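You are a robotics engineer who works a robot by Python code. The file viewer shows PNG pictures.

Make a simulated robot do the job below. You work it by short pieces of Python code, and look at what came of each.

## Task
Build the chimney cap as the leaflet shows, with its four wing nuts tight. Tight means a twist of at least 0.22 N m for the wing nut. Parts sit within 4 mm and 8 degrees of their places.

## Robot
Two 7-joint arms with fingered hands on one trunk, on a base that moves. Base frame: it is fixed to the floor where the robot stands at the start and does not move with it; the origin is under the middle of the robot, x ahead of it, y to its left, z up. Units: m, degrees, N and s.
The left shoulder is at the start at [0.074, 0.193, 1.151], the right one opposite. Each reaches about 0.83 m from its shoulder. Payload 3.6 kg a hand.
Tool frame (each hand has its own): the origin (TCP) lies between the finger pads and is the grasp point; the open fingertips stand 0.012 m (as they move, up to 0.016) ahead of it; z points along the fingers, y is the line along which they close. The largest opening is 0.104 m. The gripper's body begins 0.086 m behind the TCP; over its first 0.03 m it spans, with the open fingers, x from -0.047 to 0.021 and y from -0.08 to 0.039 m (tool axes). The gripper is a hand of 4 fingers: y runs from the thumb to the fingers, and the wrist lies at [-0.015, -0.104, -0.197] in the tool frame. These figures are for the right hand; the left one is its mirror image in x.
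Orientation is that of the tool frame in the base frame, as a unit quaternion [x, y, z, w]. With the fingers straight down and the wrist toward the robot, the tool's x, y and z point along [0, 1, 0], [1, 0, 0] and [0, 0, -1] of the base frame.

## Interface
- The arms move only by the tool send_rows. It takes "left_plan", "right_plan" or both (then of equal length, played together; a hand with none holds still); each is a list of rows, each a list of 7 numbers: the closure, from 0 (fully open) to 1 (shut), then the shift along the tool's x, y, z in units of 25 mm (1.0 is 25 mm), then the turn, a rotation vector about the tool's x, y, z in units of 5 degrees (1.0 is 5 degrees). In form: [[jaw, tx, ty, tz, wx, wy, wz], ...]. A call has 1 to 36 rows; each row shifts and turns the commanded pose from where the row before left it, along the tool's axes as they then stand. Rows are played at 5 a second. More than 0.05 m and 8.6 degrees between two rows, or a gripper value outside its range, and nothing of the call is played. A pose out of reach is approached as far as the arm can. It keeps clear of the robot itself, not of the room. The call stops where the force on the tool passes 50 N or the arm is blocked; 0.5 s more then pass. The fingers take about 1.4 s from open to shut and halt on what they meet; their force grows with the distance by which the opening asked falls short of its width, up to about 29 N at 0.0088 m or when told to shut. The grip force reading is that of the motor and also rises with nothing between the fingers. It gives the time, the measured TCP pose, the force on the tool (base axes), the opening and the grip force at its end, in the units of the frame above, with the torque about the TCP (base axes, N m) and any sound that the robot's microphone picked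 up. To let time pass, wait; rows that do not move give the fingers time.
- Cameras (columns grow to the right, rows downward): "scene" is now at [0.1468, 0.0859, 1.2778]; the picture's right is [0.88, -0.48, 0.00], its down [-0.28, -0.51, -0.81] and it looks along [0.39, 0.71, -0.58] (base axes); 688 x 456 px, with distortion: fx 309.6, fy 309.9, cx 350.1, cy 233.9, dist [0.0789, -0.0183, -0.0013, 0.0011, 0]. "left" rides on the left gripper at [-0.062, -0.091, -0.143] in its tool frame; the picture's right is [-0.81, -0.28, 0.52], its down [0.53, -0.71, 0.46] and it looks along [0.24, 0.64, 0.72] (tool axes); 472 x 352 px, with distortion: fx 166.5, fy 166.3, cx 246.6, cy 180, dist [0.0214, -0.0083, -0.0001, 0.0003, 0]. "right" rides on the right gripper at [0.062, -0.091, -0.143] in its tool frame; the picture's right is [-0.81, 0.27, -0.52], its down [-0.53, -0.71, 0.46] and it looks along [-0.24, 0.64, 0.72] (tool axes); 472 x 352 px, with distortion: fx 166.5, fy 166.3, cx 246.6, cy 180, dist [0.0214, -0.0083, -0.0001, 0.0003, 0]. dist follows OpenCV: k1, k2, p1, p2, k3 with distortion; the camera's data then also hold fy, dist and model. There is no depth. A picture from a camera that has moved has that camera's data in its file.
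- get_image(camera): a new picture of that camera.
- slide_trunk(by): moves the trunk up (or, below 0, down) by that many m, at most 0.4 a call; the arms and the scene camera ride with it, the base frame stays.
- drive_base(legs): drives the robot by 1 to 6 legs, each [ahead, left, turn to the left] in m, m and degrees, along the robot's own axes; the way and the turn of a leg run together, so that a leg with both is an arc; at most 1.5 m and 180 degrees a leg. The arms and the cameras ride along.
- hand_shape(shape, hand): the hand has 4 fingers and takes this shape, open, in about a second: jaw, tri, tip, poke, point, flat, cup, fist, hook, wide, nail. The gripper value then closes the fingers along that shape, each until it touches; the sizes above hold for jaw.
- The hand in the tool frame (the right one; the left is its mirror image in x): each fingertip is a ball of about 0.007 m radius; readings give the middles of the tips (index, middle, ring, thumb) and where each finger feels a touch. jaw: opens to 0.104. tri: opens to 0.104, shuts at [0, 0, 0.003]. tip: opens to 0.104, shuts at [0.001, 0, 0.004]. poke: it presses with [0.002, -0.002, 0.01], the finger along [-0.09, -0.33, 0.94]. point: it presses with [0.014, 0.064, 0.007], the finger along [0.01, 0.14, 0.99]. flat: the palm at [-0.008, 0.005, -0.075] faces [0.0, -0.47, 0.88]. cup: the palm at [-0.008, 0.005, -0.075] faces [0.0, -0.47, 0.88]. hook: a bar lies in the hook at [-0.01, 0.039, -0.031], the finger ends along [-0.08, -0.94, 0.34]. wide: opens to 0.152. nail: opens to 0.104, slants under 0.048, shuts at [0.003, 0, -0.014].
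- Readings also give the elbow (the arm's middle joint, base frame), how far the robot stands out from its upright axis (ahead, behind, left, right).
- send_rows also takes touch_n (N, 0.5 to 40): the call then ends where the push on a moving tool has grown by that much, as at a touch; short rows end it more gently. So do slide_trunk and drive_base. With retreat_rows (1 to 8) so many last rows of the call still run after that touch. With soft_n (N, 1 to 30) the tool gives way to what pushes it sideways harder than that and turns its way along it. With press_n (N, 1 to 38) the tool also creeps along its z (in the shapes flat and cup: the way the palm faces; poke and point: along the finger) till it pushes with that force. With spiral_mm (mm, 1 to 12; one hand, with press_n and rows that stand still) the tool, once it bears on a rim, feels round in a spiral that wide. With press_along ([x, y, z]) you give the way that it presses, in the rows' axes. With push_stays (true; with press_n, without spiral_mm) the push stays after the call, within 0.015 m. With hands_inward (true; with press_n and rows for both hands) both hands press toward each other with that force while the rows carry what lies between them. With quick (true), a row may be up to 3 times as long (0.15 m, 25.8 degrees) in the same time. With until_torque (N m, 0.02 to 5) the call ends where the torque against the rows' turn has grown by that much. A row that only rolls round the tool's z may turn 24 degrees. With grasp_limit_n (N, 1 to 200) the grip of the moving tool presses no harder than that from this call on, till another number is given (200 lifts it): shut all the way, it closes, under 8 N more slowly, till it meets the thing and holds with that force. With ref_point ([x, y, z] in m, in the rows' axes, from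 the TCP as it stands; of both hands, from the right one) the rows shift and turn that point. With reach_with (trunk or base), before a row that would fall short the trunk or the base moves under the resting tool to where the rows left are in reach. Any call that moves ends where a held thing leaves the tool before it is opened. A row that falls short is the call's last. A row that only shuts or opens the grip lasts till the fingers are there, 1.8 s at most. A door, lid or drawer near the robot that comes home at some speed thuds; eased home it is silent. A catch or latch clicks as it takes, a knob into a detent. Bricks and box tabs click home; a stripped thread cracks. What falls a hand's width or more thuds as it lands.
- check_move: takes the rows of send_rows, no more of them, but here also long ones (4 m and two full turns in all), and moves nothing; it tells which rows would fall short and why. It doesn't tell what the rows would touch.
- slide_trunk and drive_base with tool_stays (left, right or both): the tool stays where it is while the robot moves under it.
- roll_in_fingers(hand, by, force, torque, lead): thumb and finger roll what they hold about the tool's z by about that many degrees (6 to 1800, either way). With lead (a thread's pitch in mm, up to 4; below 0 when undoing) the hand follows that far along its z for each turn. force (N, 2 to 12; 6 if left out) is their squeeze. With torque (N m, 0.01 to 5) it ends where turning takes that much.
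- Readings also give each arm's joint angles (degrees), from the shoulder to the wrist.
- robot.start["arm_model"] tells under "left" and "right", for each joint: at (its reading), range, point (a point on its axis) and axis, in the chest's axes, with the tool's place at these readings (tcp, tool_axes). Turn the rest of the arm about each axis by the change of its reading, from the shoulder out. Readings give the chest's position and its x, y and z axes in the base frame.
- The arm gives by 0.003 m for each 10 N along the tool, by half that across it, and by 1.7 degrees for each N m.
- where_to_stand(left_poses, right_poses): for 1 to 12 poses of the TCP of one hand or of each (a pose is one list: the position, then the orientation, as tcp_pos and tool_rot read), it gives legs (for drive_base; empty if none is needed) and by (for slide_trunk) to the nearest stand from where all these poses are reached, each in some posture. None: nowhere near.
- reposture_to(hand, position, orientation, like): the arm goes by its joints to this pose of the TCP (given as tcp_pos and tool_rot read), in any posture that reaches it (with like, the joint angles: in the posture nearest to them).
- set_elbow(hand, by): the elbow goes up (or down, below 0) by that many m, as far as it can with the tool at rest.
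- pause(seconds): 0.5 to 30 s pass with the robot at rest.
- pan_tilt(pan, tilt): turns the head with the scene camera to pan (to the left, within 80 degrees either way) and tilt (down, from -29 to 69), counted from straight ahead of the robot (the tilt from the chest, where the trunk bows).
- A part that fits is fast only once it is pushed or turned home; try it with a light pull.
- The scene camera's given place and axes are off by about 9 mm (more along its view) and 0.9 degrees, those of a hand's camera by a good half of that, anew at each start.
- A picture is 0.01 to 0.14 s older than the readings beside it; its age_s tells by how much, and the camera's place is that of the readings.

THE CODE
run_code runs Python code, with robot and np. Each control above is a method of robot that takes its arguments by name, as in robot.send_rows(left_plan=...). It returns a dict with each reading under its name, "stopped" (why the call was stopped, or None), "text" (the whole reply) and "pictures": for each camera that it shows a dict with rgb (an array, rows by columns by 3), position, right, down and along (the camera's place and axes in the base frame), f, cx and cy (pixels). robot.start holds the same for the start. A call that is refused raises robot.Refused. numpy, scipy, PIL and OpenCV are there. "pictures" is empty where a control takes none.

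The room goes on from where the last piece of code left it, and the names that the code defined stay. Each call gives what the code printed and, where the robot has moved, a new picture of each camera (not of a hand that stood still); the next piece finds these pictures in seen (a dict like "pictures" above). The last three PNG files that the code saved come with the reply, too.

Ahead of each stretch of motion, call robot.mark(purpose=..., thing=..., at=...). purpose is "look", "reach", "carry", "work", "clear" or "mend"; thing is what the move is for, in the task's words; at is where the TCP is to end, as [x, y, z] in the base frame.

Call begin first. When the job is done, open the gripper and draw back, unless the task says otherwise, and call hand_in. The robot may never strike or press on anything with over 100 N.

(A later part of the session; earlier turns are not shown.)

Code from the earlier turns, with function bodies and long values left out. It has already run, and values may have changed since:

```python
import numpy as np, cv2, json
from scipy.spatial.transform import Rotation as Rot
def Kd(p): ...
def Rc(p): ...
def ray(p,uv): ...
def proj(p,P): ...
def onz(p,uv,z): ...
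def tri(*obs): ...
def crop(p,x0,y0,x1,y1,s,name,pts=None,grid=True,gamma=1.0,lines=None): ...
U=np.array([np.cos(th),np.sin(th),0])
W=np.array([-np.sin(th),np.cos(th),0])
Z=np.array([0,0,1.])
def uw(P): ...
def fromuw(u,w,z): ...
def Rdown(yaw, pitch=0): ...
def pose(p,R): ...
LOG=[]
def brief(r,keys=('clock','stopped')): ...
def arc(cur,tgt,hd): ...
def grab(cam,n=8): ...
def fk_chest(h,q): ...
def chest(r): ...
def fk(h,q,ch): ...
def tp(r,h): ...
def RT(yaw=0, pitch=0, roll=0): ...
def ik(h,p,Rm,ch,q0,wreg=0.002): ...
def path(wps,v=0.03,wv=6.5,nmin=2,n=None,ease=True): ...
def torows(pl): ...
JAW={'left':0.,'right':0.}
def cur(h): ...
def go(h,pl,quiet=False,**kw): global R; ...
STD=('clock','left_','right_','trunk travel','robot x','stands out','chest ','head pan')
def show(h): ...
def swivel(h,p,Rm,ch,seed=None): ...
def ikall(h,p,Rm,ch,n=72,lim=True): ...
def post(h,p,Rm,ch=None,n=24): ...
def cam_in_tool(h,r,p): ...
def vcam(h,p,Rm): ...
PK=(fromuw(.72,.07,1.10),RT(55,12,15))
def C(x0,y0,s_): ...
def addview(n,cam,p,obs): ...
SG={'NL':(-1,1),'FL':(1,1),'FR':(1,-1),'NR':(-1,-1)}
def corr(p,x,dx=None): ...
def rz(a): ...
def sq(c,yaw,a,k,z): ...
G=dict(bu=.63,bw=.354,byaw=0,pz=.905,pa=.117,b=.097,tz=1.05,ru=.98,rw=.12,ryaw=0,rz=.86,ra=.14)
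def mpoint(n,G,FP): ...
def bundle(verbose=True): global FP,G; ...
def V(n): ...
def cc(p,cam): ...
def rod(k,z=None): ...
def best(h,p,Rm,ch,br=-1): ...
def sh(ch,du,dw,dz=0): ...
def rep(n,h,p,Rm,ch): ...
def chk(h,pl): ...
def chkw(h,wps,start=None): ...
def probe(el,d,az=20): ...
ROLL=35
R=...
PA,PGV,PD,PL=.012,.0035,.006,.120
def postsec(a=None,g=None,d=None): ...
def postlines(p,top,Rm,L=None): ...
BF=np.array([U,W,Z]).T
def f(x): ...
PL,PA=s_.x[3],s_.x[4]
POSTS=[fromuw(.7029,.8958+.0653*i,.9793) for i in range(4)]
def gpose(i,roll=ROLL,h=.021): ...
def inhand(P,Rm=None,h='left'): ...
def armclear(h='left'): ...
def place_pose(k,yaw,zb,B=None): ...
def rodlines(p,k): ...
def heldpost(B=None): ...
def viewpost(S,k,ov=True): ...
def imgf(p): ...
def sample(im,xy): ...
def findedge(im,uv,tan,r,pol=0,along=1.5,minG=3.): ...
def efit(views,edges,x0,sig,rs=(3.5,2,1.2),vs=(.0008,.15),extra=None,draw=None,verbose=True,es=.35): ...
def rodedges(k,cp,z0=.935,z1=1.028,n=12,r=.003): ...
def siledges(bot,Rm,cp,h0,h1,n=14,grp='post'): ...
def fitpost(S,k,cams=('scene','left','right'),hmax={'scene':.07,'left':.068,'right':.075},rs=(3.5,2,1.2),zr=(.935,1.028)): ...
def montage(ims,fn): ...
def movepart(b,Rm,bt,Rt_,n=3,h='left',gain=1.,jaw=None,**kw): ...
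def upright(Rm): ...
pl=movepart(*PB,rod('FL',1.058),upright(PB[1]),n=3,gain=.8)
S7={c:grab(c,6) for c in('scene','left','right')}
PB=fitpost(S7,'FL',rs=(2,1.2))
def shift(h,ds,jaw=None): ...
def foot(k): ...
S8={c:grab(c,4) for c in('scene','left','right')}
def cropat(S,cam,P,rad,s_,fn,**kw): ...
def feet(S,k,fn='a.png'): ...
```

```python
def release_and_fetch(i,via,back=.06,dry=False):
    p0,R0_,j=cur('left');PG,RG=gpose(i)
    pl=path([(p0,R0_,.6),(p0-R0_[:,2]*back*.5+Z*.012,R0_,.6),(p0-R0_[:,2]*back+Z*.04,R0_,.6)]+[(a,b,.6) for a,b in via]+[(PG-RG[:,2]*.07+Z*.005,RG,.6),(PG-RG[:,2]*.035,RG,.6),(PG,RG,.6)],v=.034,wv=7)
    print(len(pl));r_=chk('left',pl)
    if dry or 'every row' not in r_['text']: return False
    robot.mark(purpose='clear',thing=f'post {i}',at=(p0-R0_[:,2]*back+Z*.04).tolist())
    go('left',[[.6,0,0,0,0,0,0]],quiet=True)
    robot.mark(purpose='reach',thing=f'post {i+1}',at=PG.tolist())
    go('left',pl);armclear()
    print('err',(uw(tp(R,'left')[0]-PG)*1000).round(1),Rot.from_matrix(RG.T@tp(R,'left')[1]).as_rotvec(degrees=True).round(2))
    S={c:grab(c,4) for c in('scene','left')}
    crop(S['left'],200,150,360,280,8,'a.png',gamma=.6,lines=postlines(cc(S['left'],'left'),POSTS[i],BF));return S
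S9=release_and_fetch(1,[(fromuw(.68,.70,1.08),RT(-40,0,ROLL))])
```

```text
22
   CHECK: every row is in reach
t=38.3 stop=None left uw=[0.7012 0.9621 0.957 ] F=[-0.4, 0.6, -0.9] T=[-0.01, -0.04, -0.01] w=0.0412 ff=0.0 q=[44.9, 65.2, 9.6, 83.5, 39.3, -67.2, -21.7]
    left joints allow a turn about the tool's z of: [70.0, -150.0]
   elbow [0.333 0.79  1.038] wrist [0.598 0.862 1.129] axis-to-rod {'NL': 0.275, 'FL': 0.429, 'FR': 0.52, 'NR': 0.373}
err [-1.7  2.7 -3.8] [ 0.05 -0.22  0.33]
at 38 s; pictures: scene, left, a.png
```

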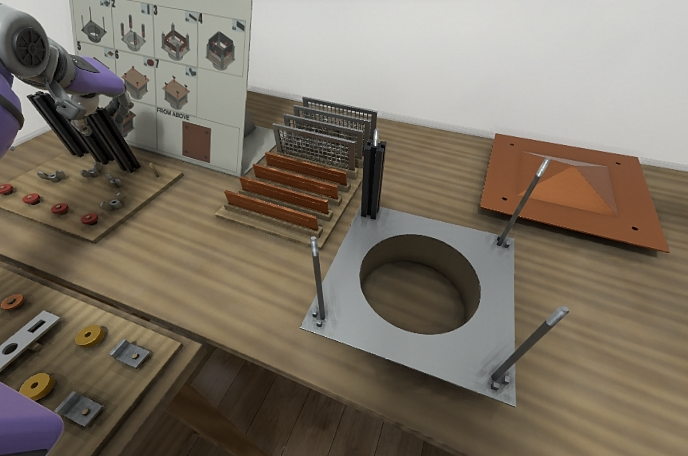

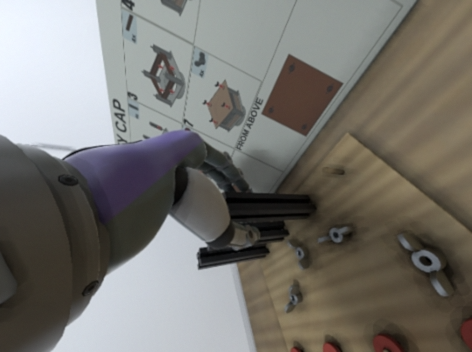

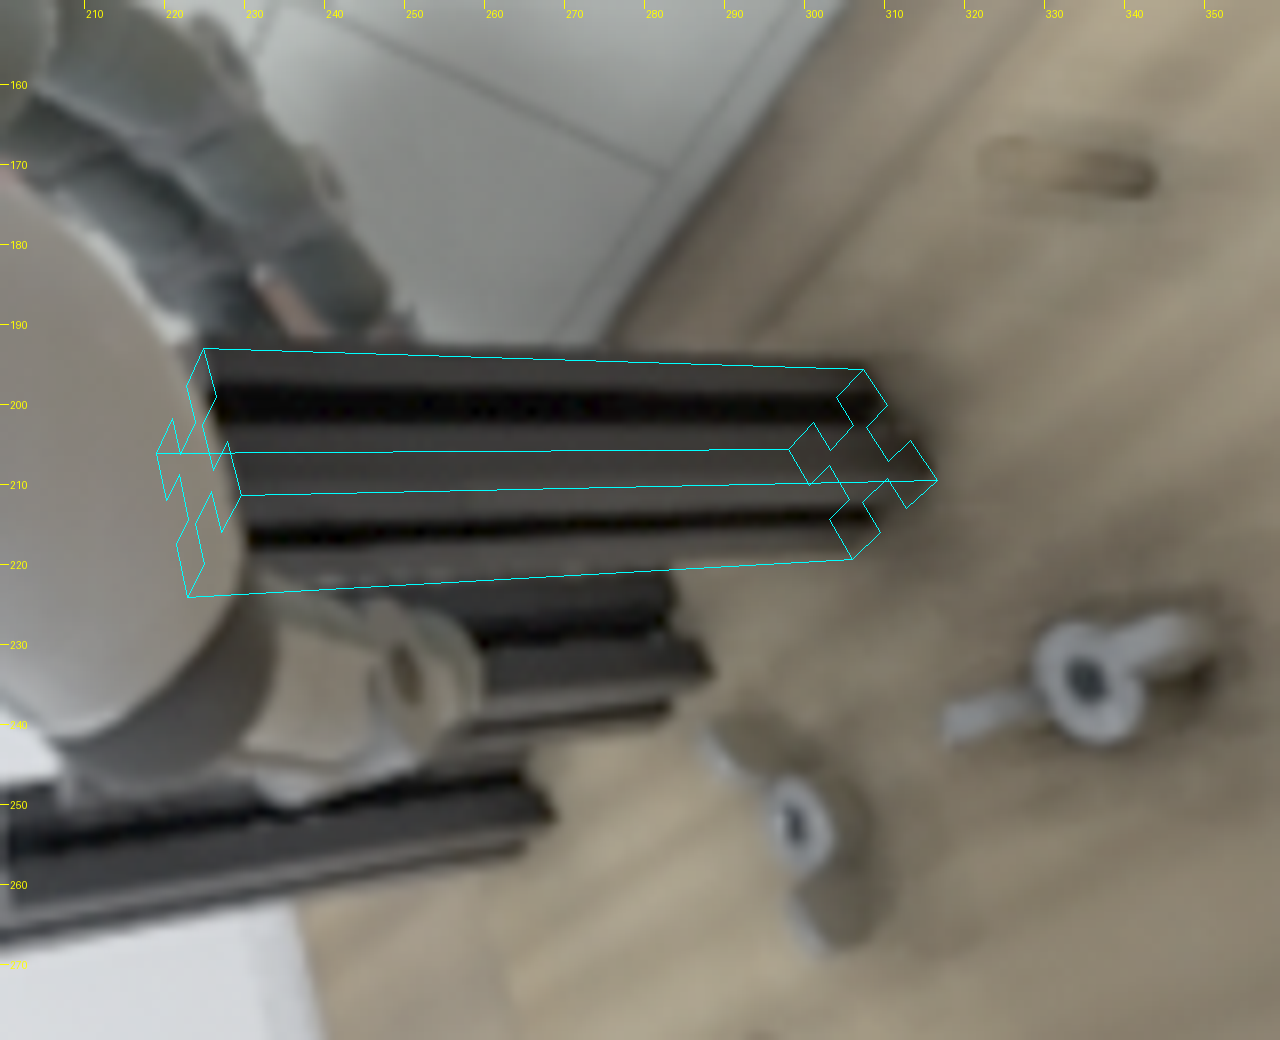

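```python
def skew(v): return np.array([[0,-v[2],v[1]],[v[2],0,-v[0]],[-v[1],v[0],0]])
KF={}
def kf_init(h,p,Rm,D=np.zeros(3)):
    F=np.eye(6);F[:3,3:]=-skew(D);KF[h]=[np.array(p),np.array(Rm),F@np.diag([.0008**2]*3+[np.radians(.3)**2]*3)@F.T]
def kf_upd(h,sp=.0008):
    p,Rm,P=KF[h];pm,Rmm=tp(R,h);z=np.r_[pm-p,Rot.from_matrix(Rmm@Rm.T).as_rotvec()]
    if np.linalg.norm(z[:3])>.008 or np.degrees(np.linalg.norm(z[3:]))>1.5:
        print('   (commanded and measured differ)',(uw(z[:3])*1000).round(1),np.degrees(z[3:]).round(1));kf_init(h,pm,Rmm);return
    Kk=P@np.linalg.inv(P+np.diag([sp**2]*3+[np.radians(.25)**2]*3));x=Kk@z
    KF[h]=[p+x[:3],Rot.from_rotvec(x[3:]).as_matrix()@Rm,(np.eye(6)-Kk)@P]
def kf_rows(h,rows):
    p,Rm,P=KF[h];p0=p.copy()
    for r in rows: p=p+Rm@np.array(r[1:4])*.025;Rm=Rm@Rot.from_rotvec(np.radians(5*np.array(r[4:7]))).as_matrix()
    F=np.eye(6);F[:3,3:]=-skew(p-p0);KF[h]=[p,Rm,F@P@F.T+np.diag([.0001**2]*3+[np.radians(.02)**2]*3)]
def kf_after(h,rows,kw):
    special=any(k in kw for k in('press_n','soft_n','ref_point','reach_with','spiral_mm'))
    turned=np.abs(np.array(rows)[:,4:]).sum()>.1
    if R['stopped'] or special:
        pm,Rmm=tp(R,h)
        if turned or 'soft_n' in kw: kf_init(h,pm,Rmm)
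        else:
            p,Rm,P=KF[h];P=P.copy();P[:3,3:]=0;P[3:,:3]=0;P[:3,:3]=np.eye(3)*.001**2;KF[h]=[pm,Rm,P]
    else:
        kf_rows(h,rows)
        if np.abs(np.array(rows)[:,1:]).sum()>.02: kf_upd(h)
def cur(h): return (KF[h][0],KF[h][1],JAW[h])
def go(h,pl,quiet=False,**kw):
    global R
    rows=torows(pl) if isinstance(pl[0],tuple) else pl
    R=robot.send_rows(**{h+'_plan':rows},**kw); JAW[h]=rows[-1][0]; LOG.append(R['text']);kf_after(h,rows,kw)
    if not quiet: show(h)
    return R
def show(h):
    p,Rm=tp(R,h)
    print(f"t={R['clock']} stop={R['stopped']} {h} uw={uw(p)} F(uwz)={uw(R[h+'_ft_force']).round(1)} T={uw(R[h+'_torque']).round(2)} w={R[h+'_width']} ff={R[h+'_finger_force']} q={R[h+'_joint angles']}")
    for ln in R['text'].split('\n'):
        if ln==R['stopped'] or 'allow a turn' in ln: continue
        if not ln.startswith(STD) or (ln.startswith(h) and('touch' in ln or 'mean' in ln)): print('   ',ln)
def shift(h,ds,jaw=None):
    Rh=KF[h][1];j=JAW[h] if jaw is None else jaw
    return [[float(j)]+[float(x) for x in Rh.T@(BF@np.array(d,float))/.025]+[0.,0.,0.] for d in ds]
def movepart(b,Rm,bt,Rt_,n=3,h='left',gain=1.,jaw=None):
    p,Rh,_=cur(h);D=Rot.from_rotvec(Rot.from_matrix(Rt_@Rm.T).as_rotvec()*gain).as_matrix()
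    j=JAW[h] if jaw is None else jaw
    return path([(p,Rh,JAW[h]),(bt+D@(p-b),D@Rh,j)],n=n)
PG,RG=gpose(1)
kf_init('left',PG,RG,PG-fromuw(.707,.4518,1.0154));kf_upd('left');kf_init('right',*PK)
print(uw(KF['left'][0]),Rot.from_matrix(RG.T@KF['left'][1]).as_rotvec(degrees=True))
POSTS=[fromuw(.7042,.8955+.0651*i,.9793) for i in range(4)]
PG,RG=gpose(1)
go('left',torows(path([cur('left'),(PG,RG,.62)],n=2))+[[1,0,0,0,0,0,0]])
BOT=inhand(POSTS[1]-Z*PL-U*.001);print(BOT[0])
def carry(k,yaw,via,dry=False):
    p0,R0_,j=cur('left');T=place_pose(k,yaw,1.064)
    pl=path([(p0,R0_,1),(p0+Z*.045,R0_,1)],n=4)[:-1]+path([(p0+Z*.045,R0_,1)]+[(a,b,1) for a,b in via]+[(T[0]+Z*.012,T[1],1),(T[0],T[1],1)],v=.035,wv=7)
    print(len(pl));r_=chk('left',pl)
    return pl if 'every row' in r_['text'] else None
pl=carry('FR',-90,[(fromuw(.69,.82,1.11),RT(-25,0,ROLL)),(fromuw(.70,.55,1.19),RT(-70,0,ROLL))])
```

```text
[0.7016 0.9606 0.9575] [ 0.1748 -0.3095  0.0249]
t=40.8 stop=None left uw=[0.7068 0.9591 0.9624] F(uwz)=[0.3 0.1 0. ] T=[-0.   -0.01  0.  ] w=0.0158 ff=14.2 q=[46.0, 65.2, 8.6, 84.0, 38.6, -67.6, -21.1]
    left_touch: [[-0.0085, 0.0119, 0.0036], [0.009, 0.0103, 0.0044], -, [0.0003, -0.013, 0.0026]]
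[-0.0578 -0.0037  0.084 ]
29
   CHECK: every row is in reach
at 41 s; pictures: scene, left
```

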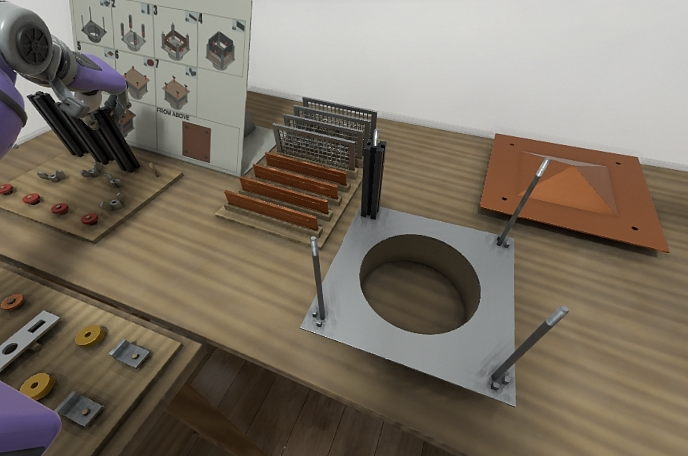

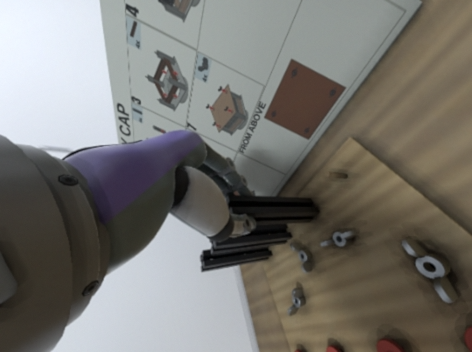

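```python
BOT=(np.array([BOT[0][0],-.0012,BOT[0][2]]),RG.T@BF)
pl=carry('FR',-90,[(fromuw(.69,.82,1.11),RT(-25,0,ROLL)),(fromuw(.70,.55,1.19),RT(-70,0,ROLL))])
robot.mark(purpose='carry',thing='post 2',at=pl[-1][0].tolist())
go('left',pl);armclear()
S10={c:grab(c,6) for c in('scene','left','right')}
PB=fitpost(S10,'FR')
```

```text
29
   CHECK: every row is in reach
t=46.9 stop=None left uw=[0.715  0.2599 1.1642] F(uwz)=[-0.  -0.4 -1.2] T=[-0.01  0.    0.  ] w=0.0153 ff=20.0 q=[112.6, 15.5, -44.7, 104.2, 66.4, -91.3, -23.0]
    left_touch: [[-0.0085, 0.0107, 0.004], [0.0098, 0.0109, 0.0037], -, [0.001, -0.0126, 0.0027]]
   elbow [0.575 0.565 1.134] wrist [0.609 0.359 1.335] axis-to-rod {'NL': 0.136, 'FL': 0.188, 'FR': 0.294, 'NR': 0.281}
   scene rms 0.14 -0.01(14) -0.05(14) -0.04(9) 0.04(10) dv [-0.1 -0.1  0.1] [-0.03  0.   -0.06]
   left rms 0.14 -0.02(14) -0.04(14) 0.05(11) 0.06(10) dv [-0.1  0.1  0.1] [-0.01 -0.    0.01]
   right rms 0.27 -0.02(13) -0.01(14) -0.08(11) 0.00(12) dv [0.1 0.  0. ] [-0.01  0.03 -0.01]
   dil {('left', 'post'): 0.42, ('left', 'rodFR'): -0.23, ('right', 'post'): -0.16, ('right', 'rodFR'): -0.07, ('scene', 'post'): 0.81, ('scene', 'rodFR'): -0.2}
foot-rod mm [ 2.1  -1.09  7.12] sd [0.38 0.22] tilt(top toward u,w) deg [-0.45 -1.56] sd [0.37 0.21] vs kin [3.25 0.83]
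at 47 s; pictures: scene, left, a.png
```

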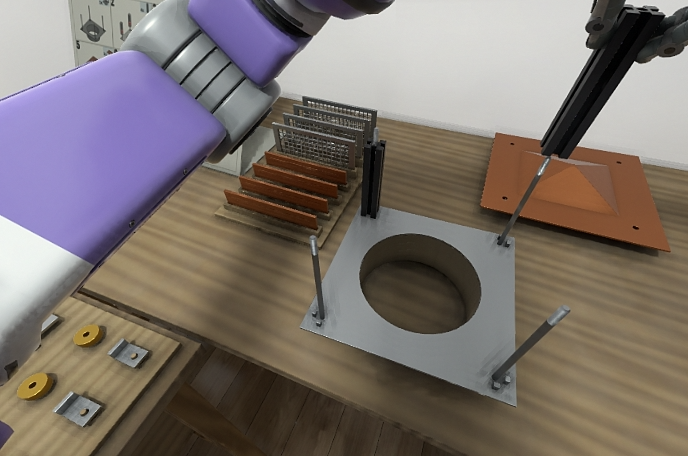

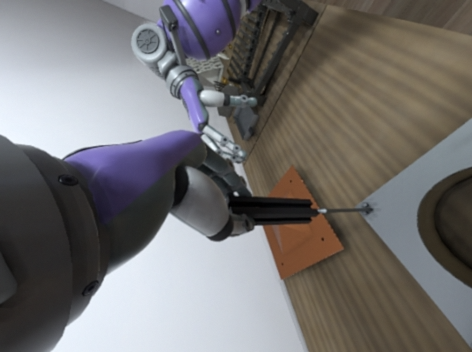

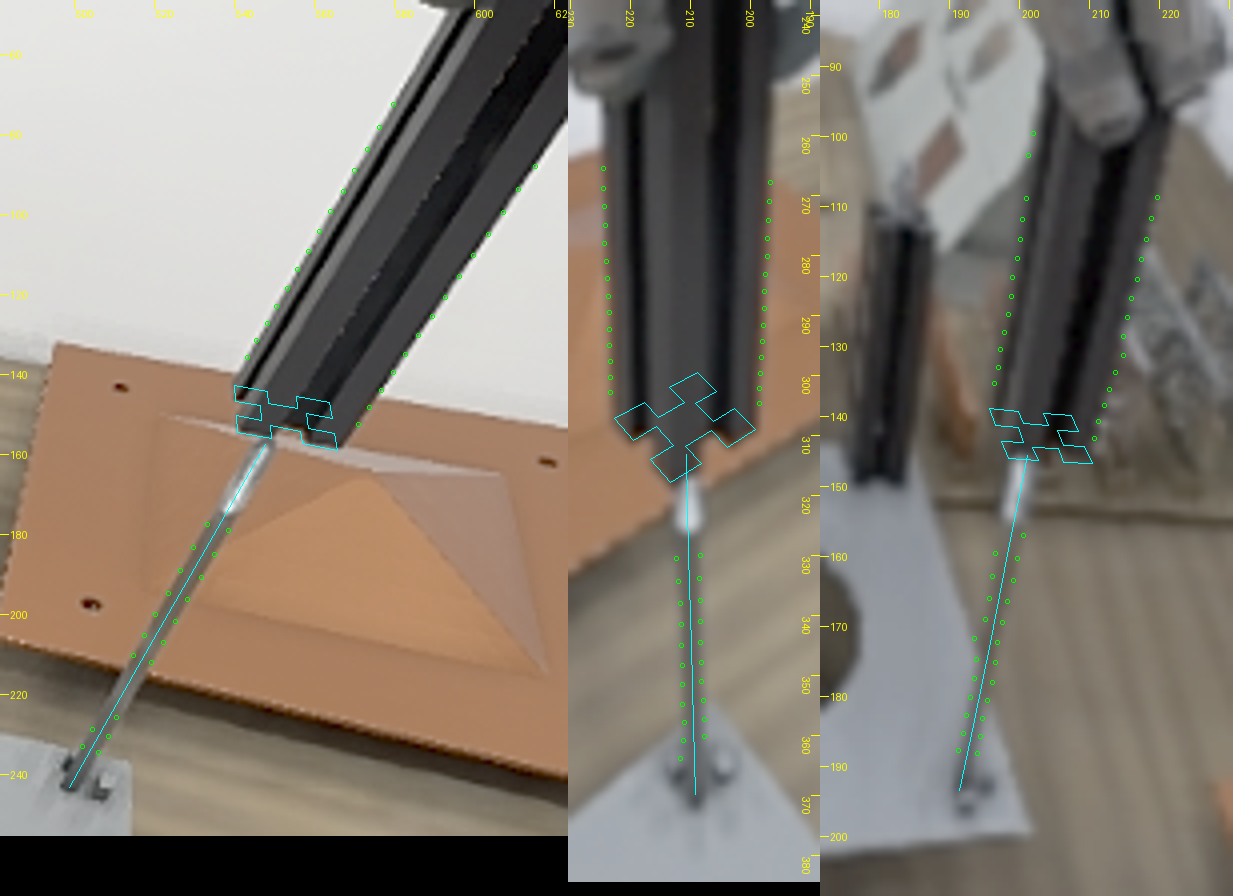

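```python
def groovedges(bot,Rm,cp,h0,h1,n=10):
    E=[];v=cp-bot;v-=Rm[:,2]*(v@Rm[:,2]);v/=np.linalg.norm(v)
    for i in range(4):
        Rf=Rm@Rot.from_euler('z',90*i,degrees=True).as_matrix();nf,tf=Rf[:,0],Rf[:,1]
        if nf@v>.6:
            for s in(1,-1):
                c=bot+nf*PA+tf*s*PGV;E.append((c+Rm[:,2]*h0,c+Rm[:,2]*h1,n,-tf*s,1,f'gr{i}'))
    return E
def fitpost(S,k,cams=('scene','left','right'),hmax={'scene':.07,'left':.068,'right':.075},rs=(3.5,2,1.2),zr=(.935,1.028),x0=(0,0,0,0,0)):
    top,Rm0=heldpost();bot0=top-Rm0[:,2]*PL
    def pm(x): return bot0+U*x[0]+W*x[1],Rot.from_rotvec(W*x[2]-U*x[3]).as_matrix()@Rot.from_rotvec(Z*x[4]).as_matrix()@Rm0
    def edges(x,v,cp):
        b,Rm=pm(x);g=groovedges(b,Rm,cp,.008,hmax[v])
        if v=='scene' and len(edges.g0)==0: edges.g0=[e[5] for e in g]
        return siledges(b,Rm,cp,.008,hmax[v])+rodedges(k,cp,*zr)+(groovedges(b,Rm,cp,.008,hmax[v],10)[:len(edges.g0)] if v=='scene' else [])
    edges.g0=[]
    x,sd,VV,pts=efit({c:cc(S[c],c) for c in cams},edges,x0,[.003,.003,.03,.03,.1],rs=rs)
    b,Rm=pm(x);off=uw(b-rod(k));tl=np.degrees(uw(Rm[:,2])[:2]);yw=(np.degrees(np.arctan2(Rm[:,0]@W,Rm[:,0]@U))-G['byaw']+45)%90-45
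    print('foot-rod mm',(off*1000).round(2),'sd',(sd[:2]*1000).round(2),'tilt(top toward u,w) deg',tl.round(2),'sd',np.degrees(sd[2:]).round(2),'yaw',round(yw,1),'vs kin',(x[:2]*1000).round(2))
    ims=[]
    for c_ in cams:
        p=VV[c_];q=proj(p,[b+Rm[:,2]*.08,b,rod(k,1.0)]);lo=q.min(0)-20;hi=q.max(0)+20;s_=int(min(10,900/(hi-lo).max()))
        I=crop(S[c_],lo[0],lo[1],hi[0],hi[1],s_,'tmp.jpg',gamma=.6,pts=pts[c_],lines=postlines(p,b+Rm[:,2]*PL,Rm)[1:2]+rodlines(p,k));ims.append(I if I.height>I.width else I.rotate(-90,expand=True))
    montage(ims,'a.png');return b,Rm
def square(Rm):
    Ru=upright(Rm);yw=(np.degrees(np.arctan2(Ru[:,0]@W,Ru[:,0]@U))-G['byaw']+45)%90-45
    return Rot.from_euler('z',-yw,degrees=True).as_matrix()@Ru
BOT=inhand(*PB)
PB=fitpost(S10,'FR',rs=(2,1.2))
```

```text
scene rms 0.13 0.02(14) -0.03(14) -0.05(9) -0.04(10) -0.01(10) 0.06(10) dv [-0.1 -0.1  0.1] [-0.03 -0.   -0.05]
   left rms 0.14 -0.03(14) -0.05(14) 0.05(11) 0.02(10) dv [-0.1  0.1  0. ] [-0.01 -0.01 -0.01]
   right rms 0.26 -0.08(13) -0.01(14) -0.08(11) 0.00(12) dv [0.1 0.  0. ] [-0.01  0.03 -0.  ]
   dil {('left', 'post'): 0.31, ('left', 'rodFR'): -0.23, ('right', 'post'): -0.37, ('right', 'rodFR'): -0.06, ('scene', 'gr3'): 0.16, ('scene', 'post'): 0.39, ('scene', 'rodFR'): -0.19}
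foot-rod mm [ 2.12 -1.12  7.12] sd [0.37 0.21] tilt(top toward u,w) deg [-0.44 -1.58] sd [0.36 0.2  0.59] yaw 3.3 vs kin [ 0.03 -0.02]
at 47 s; pictures: a.png
```

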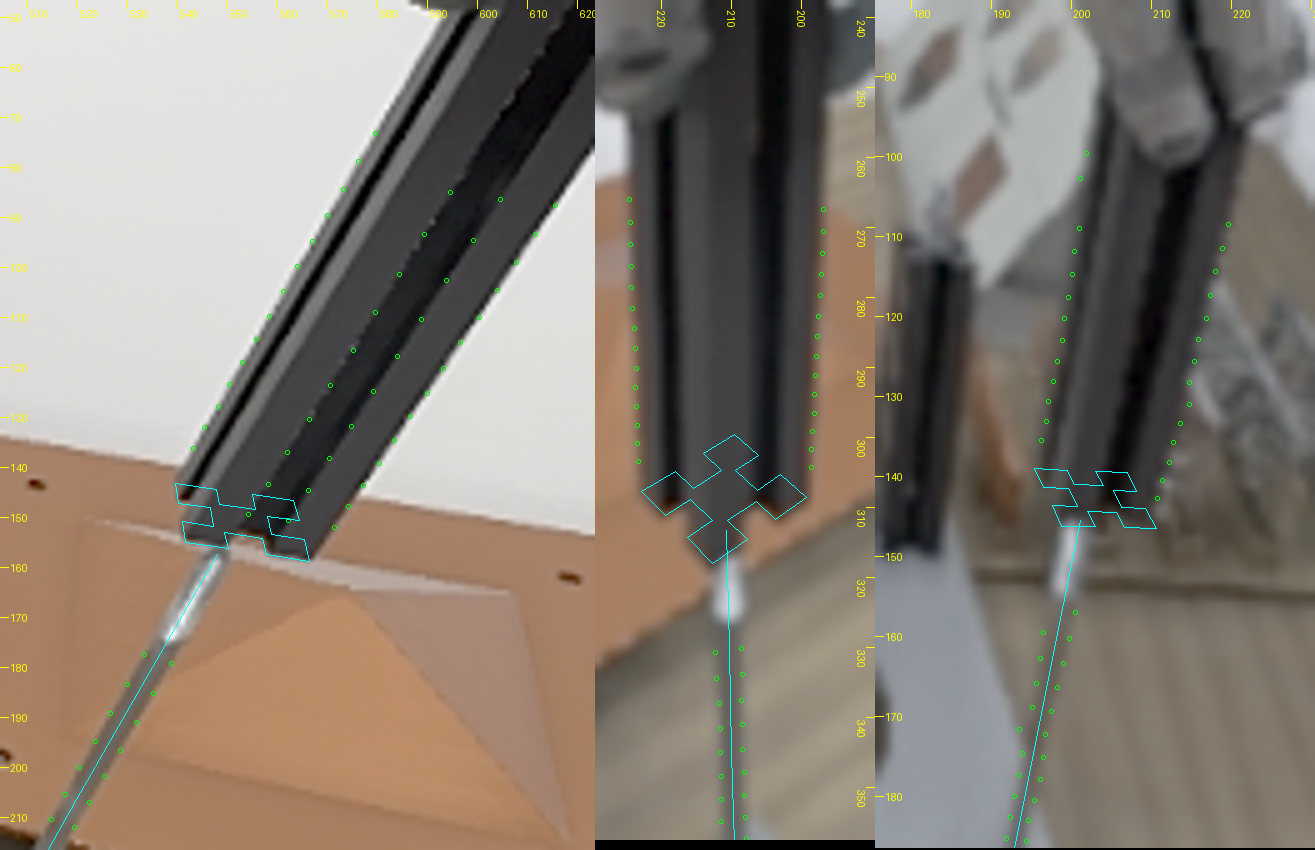

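```python
BOT=inhand(*PB)
go('left',movepart(*PB,rod('FR',1.058),square(PB[1]),n=3,gain=.9))
S11={c:grab(c,6) for c in('scene','left','right')}
BOT0=BOT;PB=fitpost(S11,'FR',rs=(2,1.2))
def clear_q(h,q,ch=None,obst=None):
    _,_,pts=fk(h,q,ch or chest(R));E,Wr,S_=pts[3],pts[5],pts[1]
    seg=np.vstack([np.linspace(S_,E,15),np.linspace(E,Wr,15)])
    return {k:round(float(min(np.linalg.norm(seg-rod(k,z),axis=1).min() for z in(1.055,1.02,.98,.94))),3) for k in SG}
p0,R0_,_=cur('left')
for dz in(-.07,-.143):
    Q,EL=ikall('left',p0+Z*dz,R0_,chest(R),72)
    for q,e in zip(Q,EL):
        if q[5]<0 and q[1]<60 and 60<q[0]<150 and .98<e[2]<1.22: print(dz,q.round(),uw(e).round(3),clear_q('left',q))
```

```text
t=47.7 stop=None left uw=[0.7142 0.2648 1.1612] F(uwz)=[ 0.3  0.2 -0.3] T=[0.01 0.01 0.02] w=0.0153 ff=19.7 q=[110.8, 17.0, -43.0, 104.6, 69.0, -89.9, -26.2]
    left_touch: [[-0.0079, 0.0108, 0.0034], [0.0098, 0.0115, 0.0037], -, [0.0007, -0.0128, 0.0023]]
   scene rms 0.15 0.01(14) -0.03(14) 0.04(9) -0.03(10) -0.03(10) 0.03(10) dv [-0.1 -0.1  0.1] [-0.04  0.01 -0.08]
   left rms 0.11 0.05(14) -0.04(14) -0.03(11) 0.03(10) dv [-0.  -0.1  0.1] [0.   0.   0.02]
   right rms 0.24 -0.01(14) 0.06(14) 0.05(11) -0.05(12) dv [0.2 0.1 0. ] [-0.01  0.04  0.01]
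   dil {('left', 'post'): 0.32, ('left', 'rodFR'): -0.32, ('right', 'post'): -0.26, ('right', 'rodFR'): -0.06, ('scene', 'gr3'): 0.16, ('scene', 'post'): 0.37, ('scene', 'rodFR'): -0.19}
foot-rod mm [0.25 1.78 4.06] sd [0.34 0.2 ] tilt(top toward u,w) deg [ 0.05 -0.25] sd [0.32 0.19 0.61] yaw 0.6 vs kin [-0.17  0.13]
-0.07 [  83.   -9.  -17.  111.   36. -113.  -50.] [0.53  0.443 0.991] {'NL': 0.016, 'FL': 0.156, 'FR': 0.216, 'NR': 0.17}
-0.07 [  84.   -6.  -20.  111.   40. -111.  -47.] [0.536 0.462 0.995] {'NL': 0.024, 'FL': 0.151, 'FR': 0.221, 'NR': 0.182}
-0.07 [  86.   -2.  -23.  111.   43. -108.  -43.] [0.542 0.481 1.   ] {'NL': 0.038, 'FL': 0.147, 'FR': 0.226, 'NR': 0.194}
-0.07 [  88.    2.  -26.  111.   47. -105.  -40.] [0.546 0.499 1.007] {'NL': 0.05, 'FL': 0.145, 'FR': 0.231, 'NR': 0.205}
-0.07 [  89.    5.  -29.  111.   50. -101.  -37.] [0.55  0.517 1.016] {'NL': 0.062, 'FL': 0.144, 'FR': 0.236, 'NR': 0.214}
-0.07 [ 91.   9. -32. 111.  53. -98. -35.] [0.554 0.534 1.026] {'NL': 0.075, 'FL': 0.146, 'FR': 0.24, 'NR': 0.223}
-0.07 [ 94.  12. -36. 111.  56. -95. -32.] [0.556 0.55  1.037] {'NL': 0.089, 'FL': 0.15, 'FR': 0.244, 'NR': 0.23}
-0.07 [ 96.  15. -39. 111.  59. -91. -30.] [0.558 0.566 1.05 ] {'NL': 0.102, 'FL': 0.155, 'FR': 0.248, 'NR': 0.237}
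-0.07 [ 99.  18. -43. 111.  61. -87. -28.] [0.559 0.58  1.064] {'NL': 0.114, 'FL': 0.161, 'FR': 0.251, 'NR': 0.242}
-0.07 [102.  21. -47. 111.  64. -84. -26.] [0.56  0.594 1.079] {'NL': 0.127, 'FL': 0.168, 'FR': 0.253, 'NR': 0.246}
-0.07 [105.  24. -51. 111.  66. -80. -24.] [0.559 0.606 1.095] {'NL': 0.139, 'FL': 0.176, 'FR': 0.254, 'NR': 0.249}
-0.07 [109.  26. -56. 111.  69. -76. -22.] [0.558 0.617 1.111] {'NL': 0.15, 'FL': 0.184, 'FR': 0.254, 'NR': 0.251}
-0.07 [112.  28. -61. 111.  71. -72. -21.] [0.556 0.626 1.129] {'NL': 0.161, 'FL': 0.192, 'FR': 0.254, 'NR': 0.252}
-0.07 [116.  30. -66. 111.  73. -68. -19.] [0.554 0.634 1.147] {'NL': 0.171, 'FL': 0.2, 'FR': 0.254, 'NR': 0.252}
-0.07 [121.  31. -71. 111.  75. -64. -18.] [0.55  0.641 1.166] {'NL': 0.181, 'FL': 0.208, 'FR': 0.254, 'NR': 0.252}
-0.07 [125.  32. -76. 111.  77. -59. -17.] [0.546 0.645 1.185] {'NL': 0.189, 'FL': 0.215, 'FR': 0.254, 'NR': 0.252}
-0.07 [130.  33. -82. 111.  79. -55. -16.] [0.541 0.649 1.204] {'NL': 0.197, 'FL': 0.221, 'FR': 0.254, 'NR': 0.252}
-0.143 [ 83.  14. -38. 115.  50. -88. -36.] [0.527 0.562 0.984] {'NL': 0.06, 'FL': 0.139, 'FR': 0.2, 'NR': 0.194}
-0.143 [ 85.  17. -42. 115.  52. -85. -33.] [0.532 0.577 0.997] {'NL': 0.07, 'FL': 0.139, 'FR': 0.2, 'NR': 0.196}
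-0.143 [ 88.  20. -46. 115.  54. -82. -31.] [0.536 0.591 1.012] {'NL': 0.08, 'FL': 0.141, 'FR': 0.2, 'NR': 0.198}
-0.143 [ 91.  23. -50. 115.  56. -78. -28.] [0.539 0.604 1.028] {'NL': 0.089, 'FL': 0.142, 'FR': 0.2, 'NR': 0.198}
-0.143 [ 95.  26. -54. 115.  58. -74. -26.] [0.541 0.616 1.045] {'NL': 0.098, 'FL': 0.145, 'FR': 0.2, 'NR': 0.198}
-0.143 [ 99.  28. -59. 115.  60. -71. -23.] [0.543 0.626 1.062] {'NL': 0.107, 'FL': 0.148, 'FR': 0.2, 'NR': 0.198}
-0.143 [103.  30. -64. 115.  62. -67. -21.] [0.545 0.635 1.081] {'NL': 0.116, 'FL': 0.152, 'FR': 0.2, 'NR': 0.198}
-0.143 [107.  31. -69. 115.  63. -63. -19.] [0.545 0.642 1.1  ] {'NL': 0.123, 'FL': 0.156, 'FR': 0.2, 'NR': 0.198}
-0.143 [112.  33. -74. 115.  65. -59. -17.] [0.546 0.647 1.12 ] {'NL': 0.131, 'FL': 0.16, 'FR': 0.2, 'NR': 0.198}
-0.143 [116.  34. -80. 115.  66. -55. -15.] [0.545 0.651 1.14 ] {'NL': 0.138, 'FL': 0.164, 'FR': 0.2, 'NR': 0.198}
-0.143 [121.  34. -85. 115.  67. -51. -12.] [0.544 0.654 1.161] {'NL': 0.144, 'FL': 0.168, 'FR': 0.2, 'NR': 0.198}
-0.143 [126.  34. -91. 115.  68. -47. -10.] [0.542 0.654 1.181] {'NL': 0.15, 'FL': 0.171, 'FR': 0.2, 'NR': 0.198}
-0.143 [131.  34. -97. 115.  69. -43.  -8.] [0.539 0.653 1.202] {'NL': 0.155, 'FL': 0.174, 'FR': 0.2, 'NR': 0.198}
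at 48 s; pictures: scene, left, a.png
```

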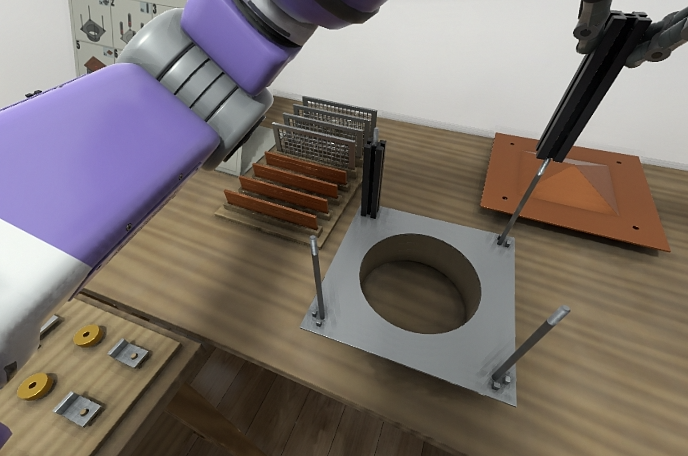

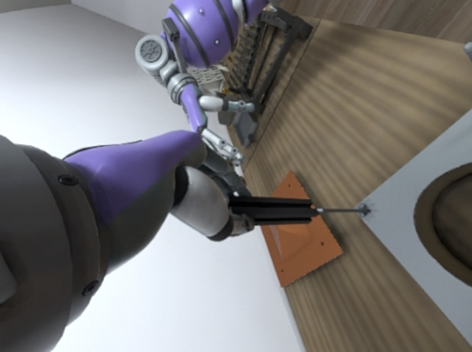

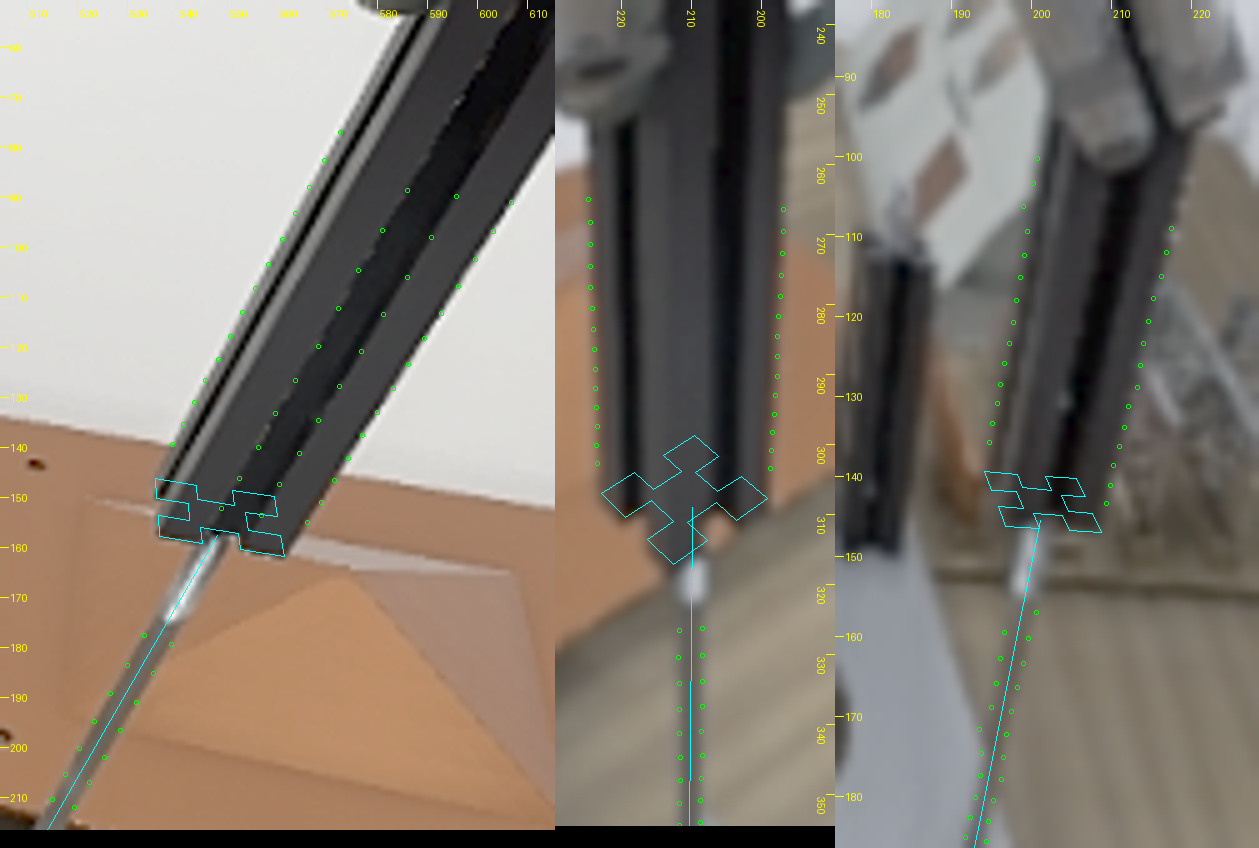

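```python
R=robot.set_elbow(hand='left',by=.05);show('left');armclear()
S12={c:grab(c,6) for c in('scene','left','right')}
PB=fitpost(S12,'FR',rs=(2.5,1.2))
def insert(k,PB,gain=.9):
    global BOT
    BOT=inhand(*PB);o=uw(PB[0]-rod(k))
    go('left',shift('left',[(-o[0]*gain,-o[1]*gain,-.0003),(0,0,-.0005),(0,0,-max(.001,o[2]-.0015)),(0,0,-.003),(0,0,-.004),(0,0,-.005),(0,0,-.005)]),touch_n=3);foot(k);armclear()
o=uw(PB[0]-rod('FR'))
if np.abs(o[:2]).max()<.0025: insert('FR',PB)
```

```text
t=48.7 stop=None left uw=[0.7144 0.2649 1.1614] F(uwz)=[-0.3  0.8 -1.2] T=[0.01 0.01 0.  ] w=0.0152 ff=20.4 q=[121.9, 25.3, -58.2, 104.5, 78.7, -76.3, -22.2]
    left_touch: [[-0.0079, 0.0115, 0.0041], [0.0094, 0.0109, 0.0041], -, [0.001, -0.0131, 0.0039]]
   elbow [0.561 0.613 1.177] wrist [0.616 0.373 1.331] axis-to-rod {'NL': 0.183, 'FL': 0.231, 'FR': 0.312, 'NR': 0.306}
   scene rms 0.17 0.03(14) -0.04(14) -0.07(9) 0.01(10) 0.05(10) 0.14(10) dv [-0.1 -0.1  0.1] [-0.04  0.01 -0.08]
   left rms 0.11 -0.02(14) -0.03(14) -0.04(11) 0.04(10) dv [-0.   0.1  0.1] [-0.01 -0.    0.01]
   right rms 0.28 0.01(14) 0.07(14) 0.03(12) -0.04(12) dv [0.2 0.1 0. ] [-0.01  0.03  0.01]
   dil {('left', 'post'): 0.32, ('left', 'rodFR'): -0.26, ('right', 'post'): -0.26, ('right', 'rodFR'): -0.07, ('scene', 'gr3'): 0.16, ('scene', 'post'): 0.37, ('scene', 'rodFR'): -0.18}
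foot-rod mm [0.45 2.33 4.28] sd [0.36 0.21] tilt(top toward u,w) deg [ 0.04 -0.53] sd [0.34 0.2  0.62] yaw 0.1 vs kin [-0.67  0.48]
t=50.5 stop=None left uw=[0.7127 0.2629 1.1397] F(uwz)=[-0.6 -0.2 -0.7] T=[ 0.    0.04 -0.01] w=0.0158 ff=20.2 q=[119.4, 25.9, -59.2, 106.7, 76.3, -74.9, -21.4]
    left_touch: [[-0.0085, 0.0114, 0.0049], [0.0094, 0.0108, 0.0031], -, [0.0009, -0.0128, 0.0034]]
   foot rel. rod tip mm [ -1.5   0.2 -17.4]
   elbow [0.561 0.616 1.164] wrist [0.615 0.371 1.31 ] axis-to-rod {'NL': 0.179, 'FL': 0.22, 'FR': 0.294, 'NR': 0.289}
at 51 s; pictures: scene, left, a.png
```

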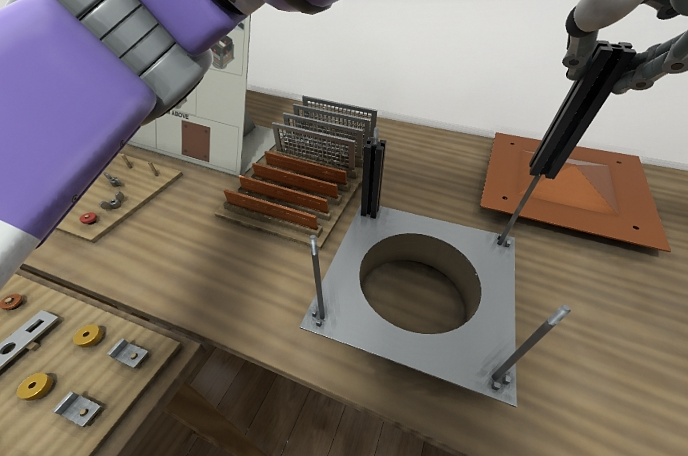

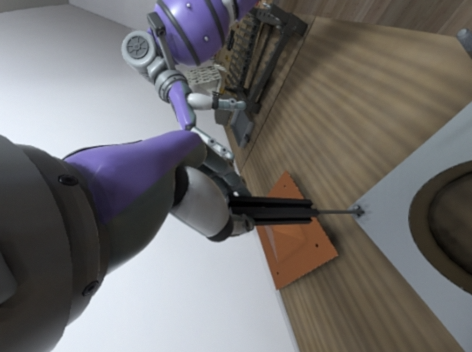

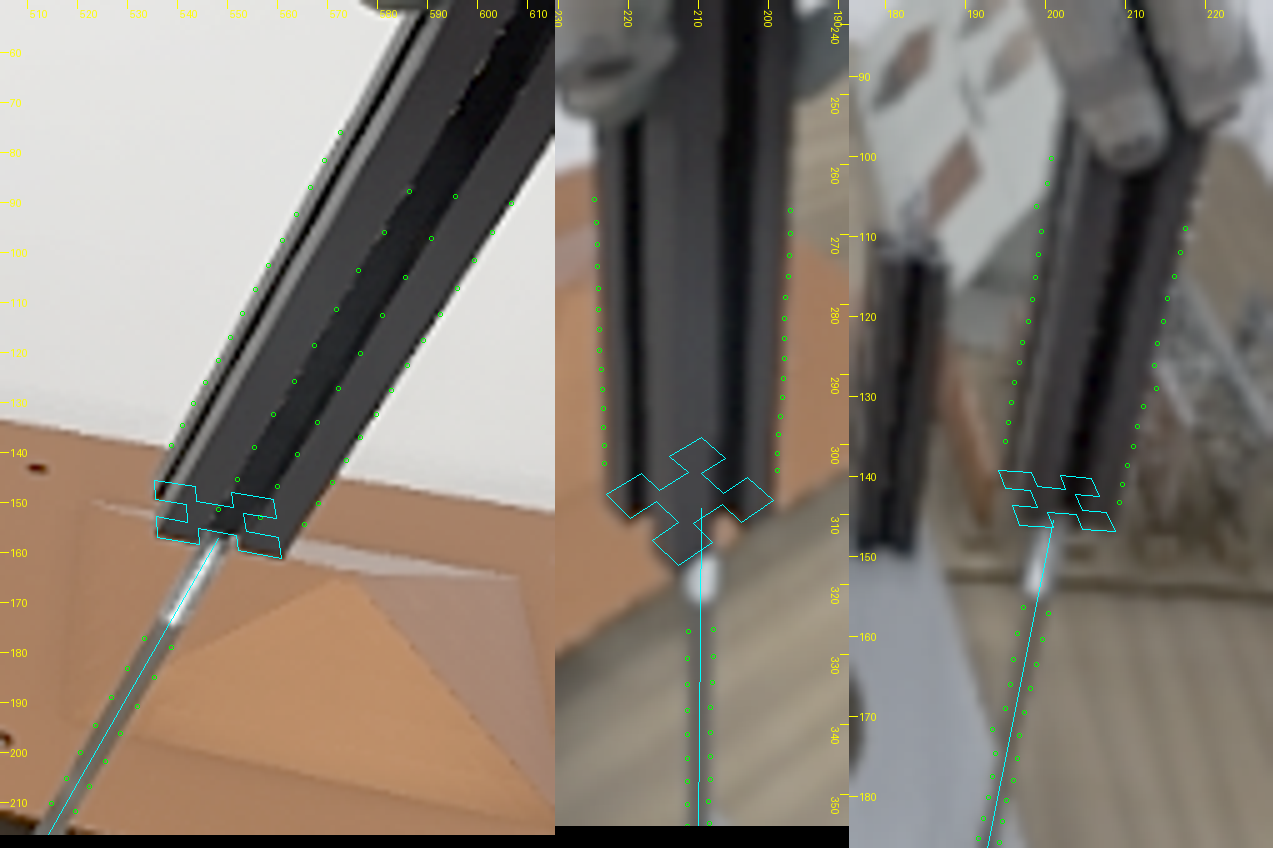

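```python
def seat(k):
    top,Rm=heldpost();d=(top-Rm[:,2]*PL)[2]-G['pz']-.009
    go('left',shift('left',[(0,0,-d/9)]*9+[(0,0,-.004)]*4),touch_n=5);foot(k);armclear()
    S={c:grab(c,4) for c in('scene','left','right')};feet(S,k);return S
S13=seat('FR')
```

```text
t=51.6 stop=stopped in row 1 (left hand): the force on the tool changed by as much as was asked; the commanded pose now lies on the row's line, as far along as the tool got left uw=[0.7136 0.2626 1.1358] F(uwz)=[-0.9 -0.2 -1.3] T=[-0.05 -0.03  0.01] w=0.016 ff=20.2 q=[118.8, 26.1, -59.2, 107.1, 75.9, -74.7, -21.3]
    left_touch: [[-0.0086, 0.0106, 0.004], [0.0096, 0.0099, 0.0041], -, [0.0008, -0.0125, 0.003]]
   foot rel. rod tip mm [ -0.7  -0.1 -21.3]
   elbow [0.56  0.617 1.161] wrist [0.615 0.372 1.306] axis-to-rod {'NL': 0.179, 'FL': 0.218, 'FR': 0.291, 'NR': 0.287}
at 52 s; pictures: scene, left, a.png
```

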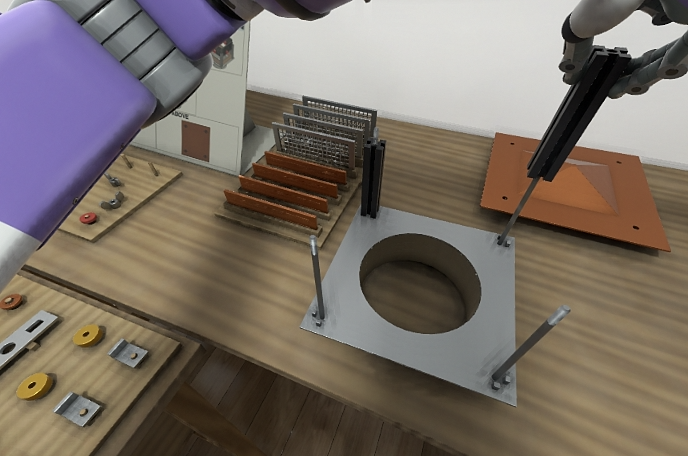

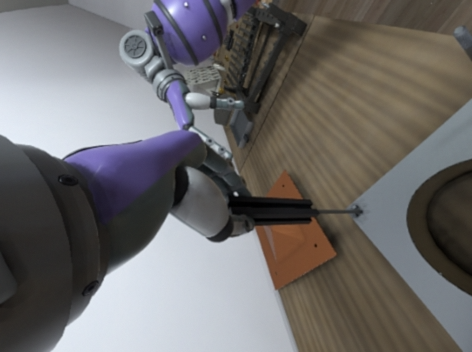

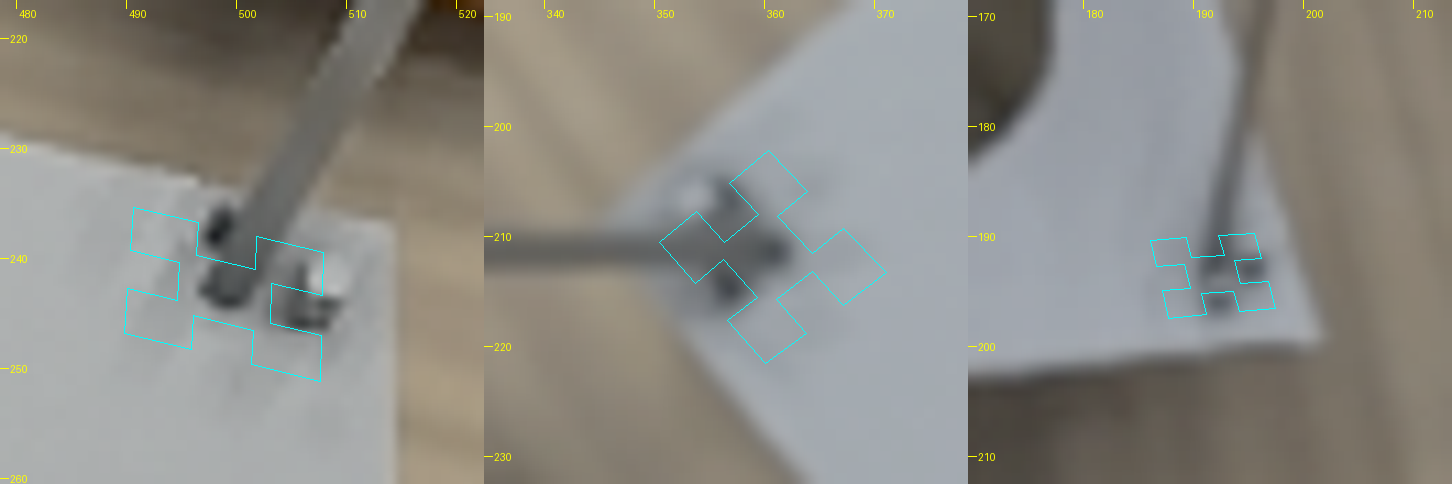

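```python
S13=seat('FR')
```

```text
t=52.6 stop=stopped in row 1 (left hand): the force on the tool changed by as much as was asked; the commanded pose now lies on the row's line, as far along as the tool got left uw=[0.713  0.2627 1.1358] F(uwz)=[ 0.2 -0.2  0.9] T=[ 0.03 -0.03 -0.03] w=0.016 ff=20.1 q=[118.8, 26.1, -59.2, 107.2, 75.8, -74.8, -21.2]
    left_touch: [[-0.0079, 0.0099, 0.0047], [0.0088, 0.0099, 0.0043], -, [0.001, -0.0143, 0.0027]]
   foot rel. rod tip mm [ -1.2   0.1 -21.3]
   elbow [0.56  0.617 1.161] wrist [0.614 0.372 1.306] axis-to-rod {'NL': 0.179, 'FL': 0.218, 'FR': 0.292, 'NR': 0.287}
at 53 s; pictures: scene, a.png
```

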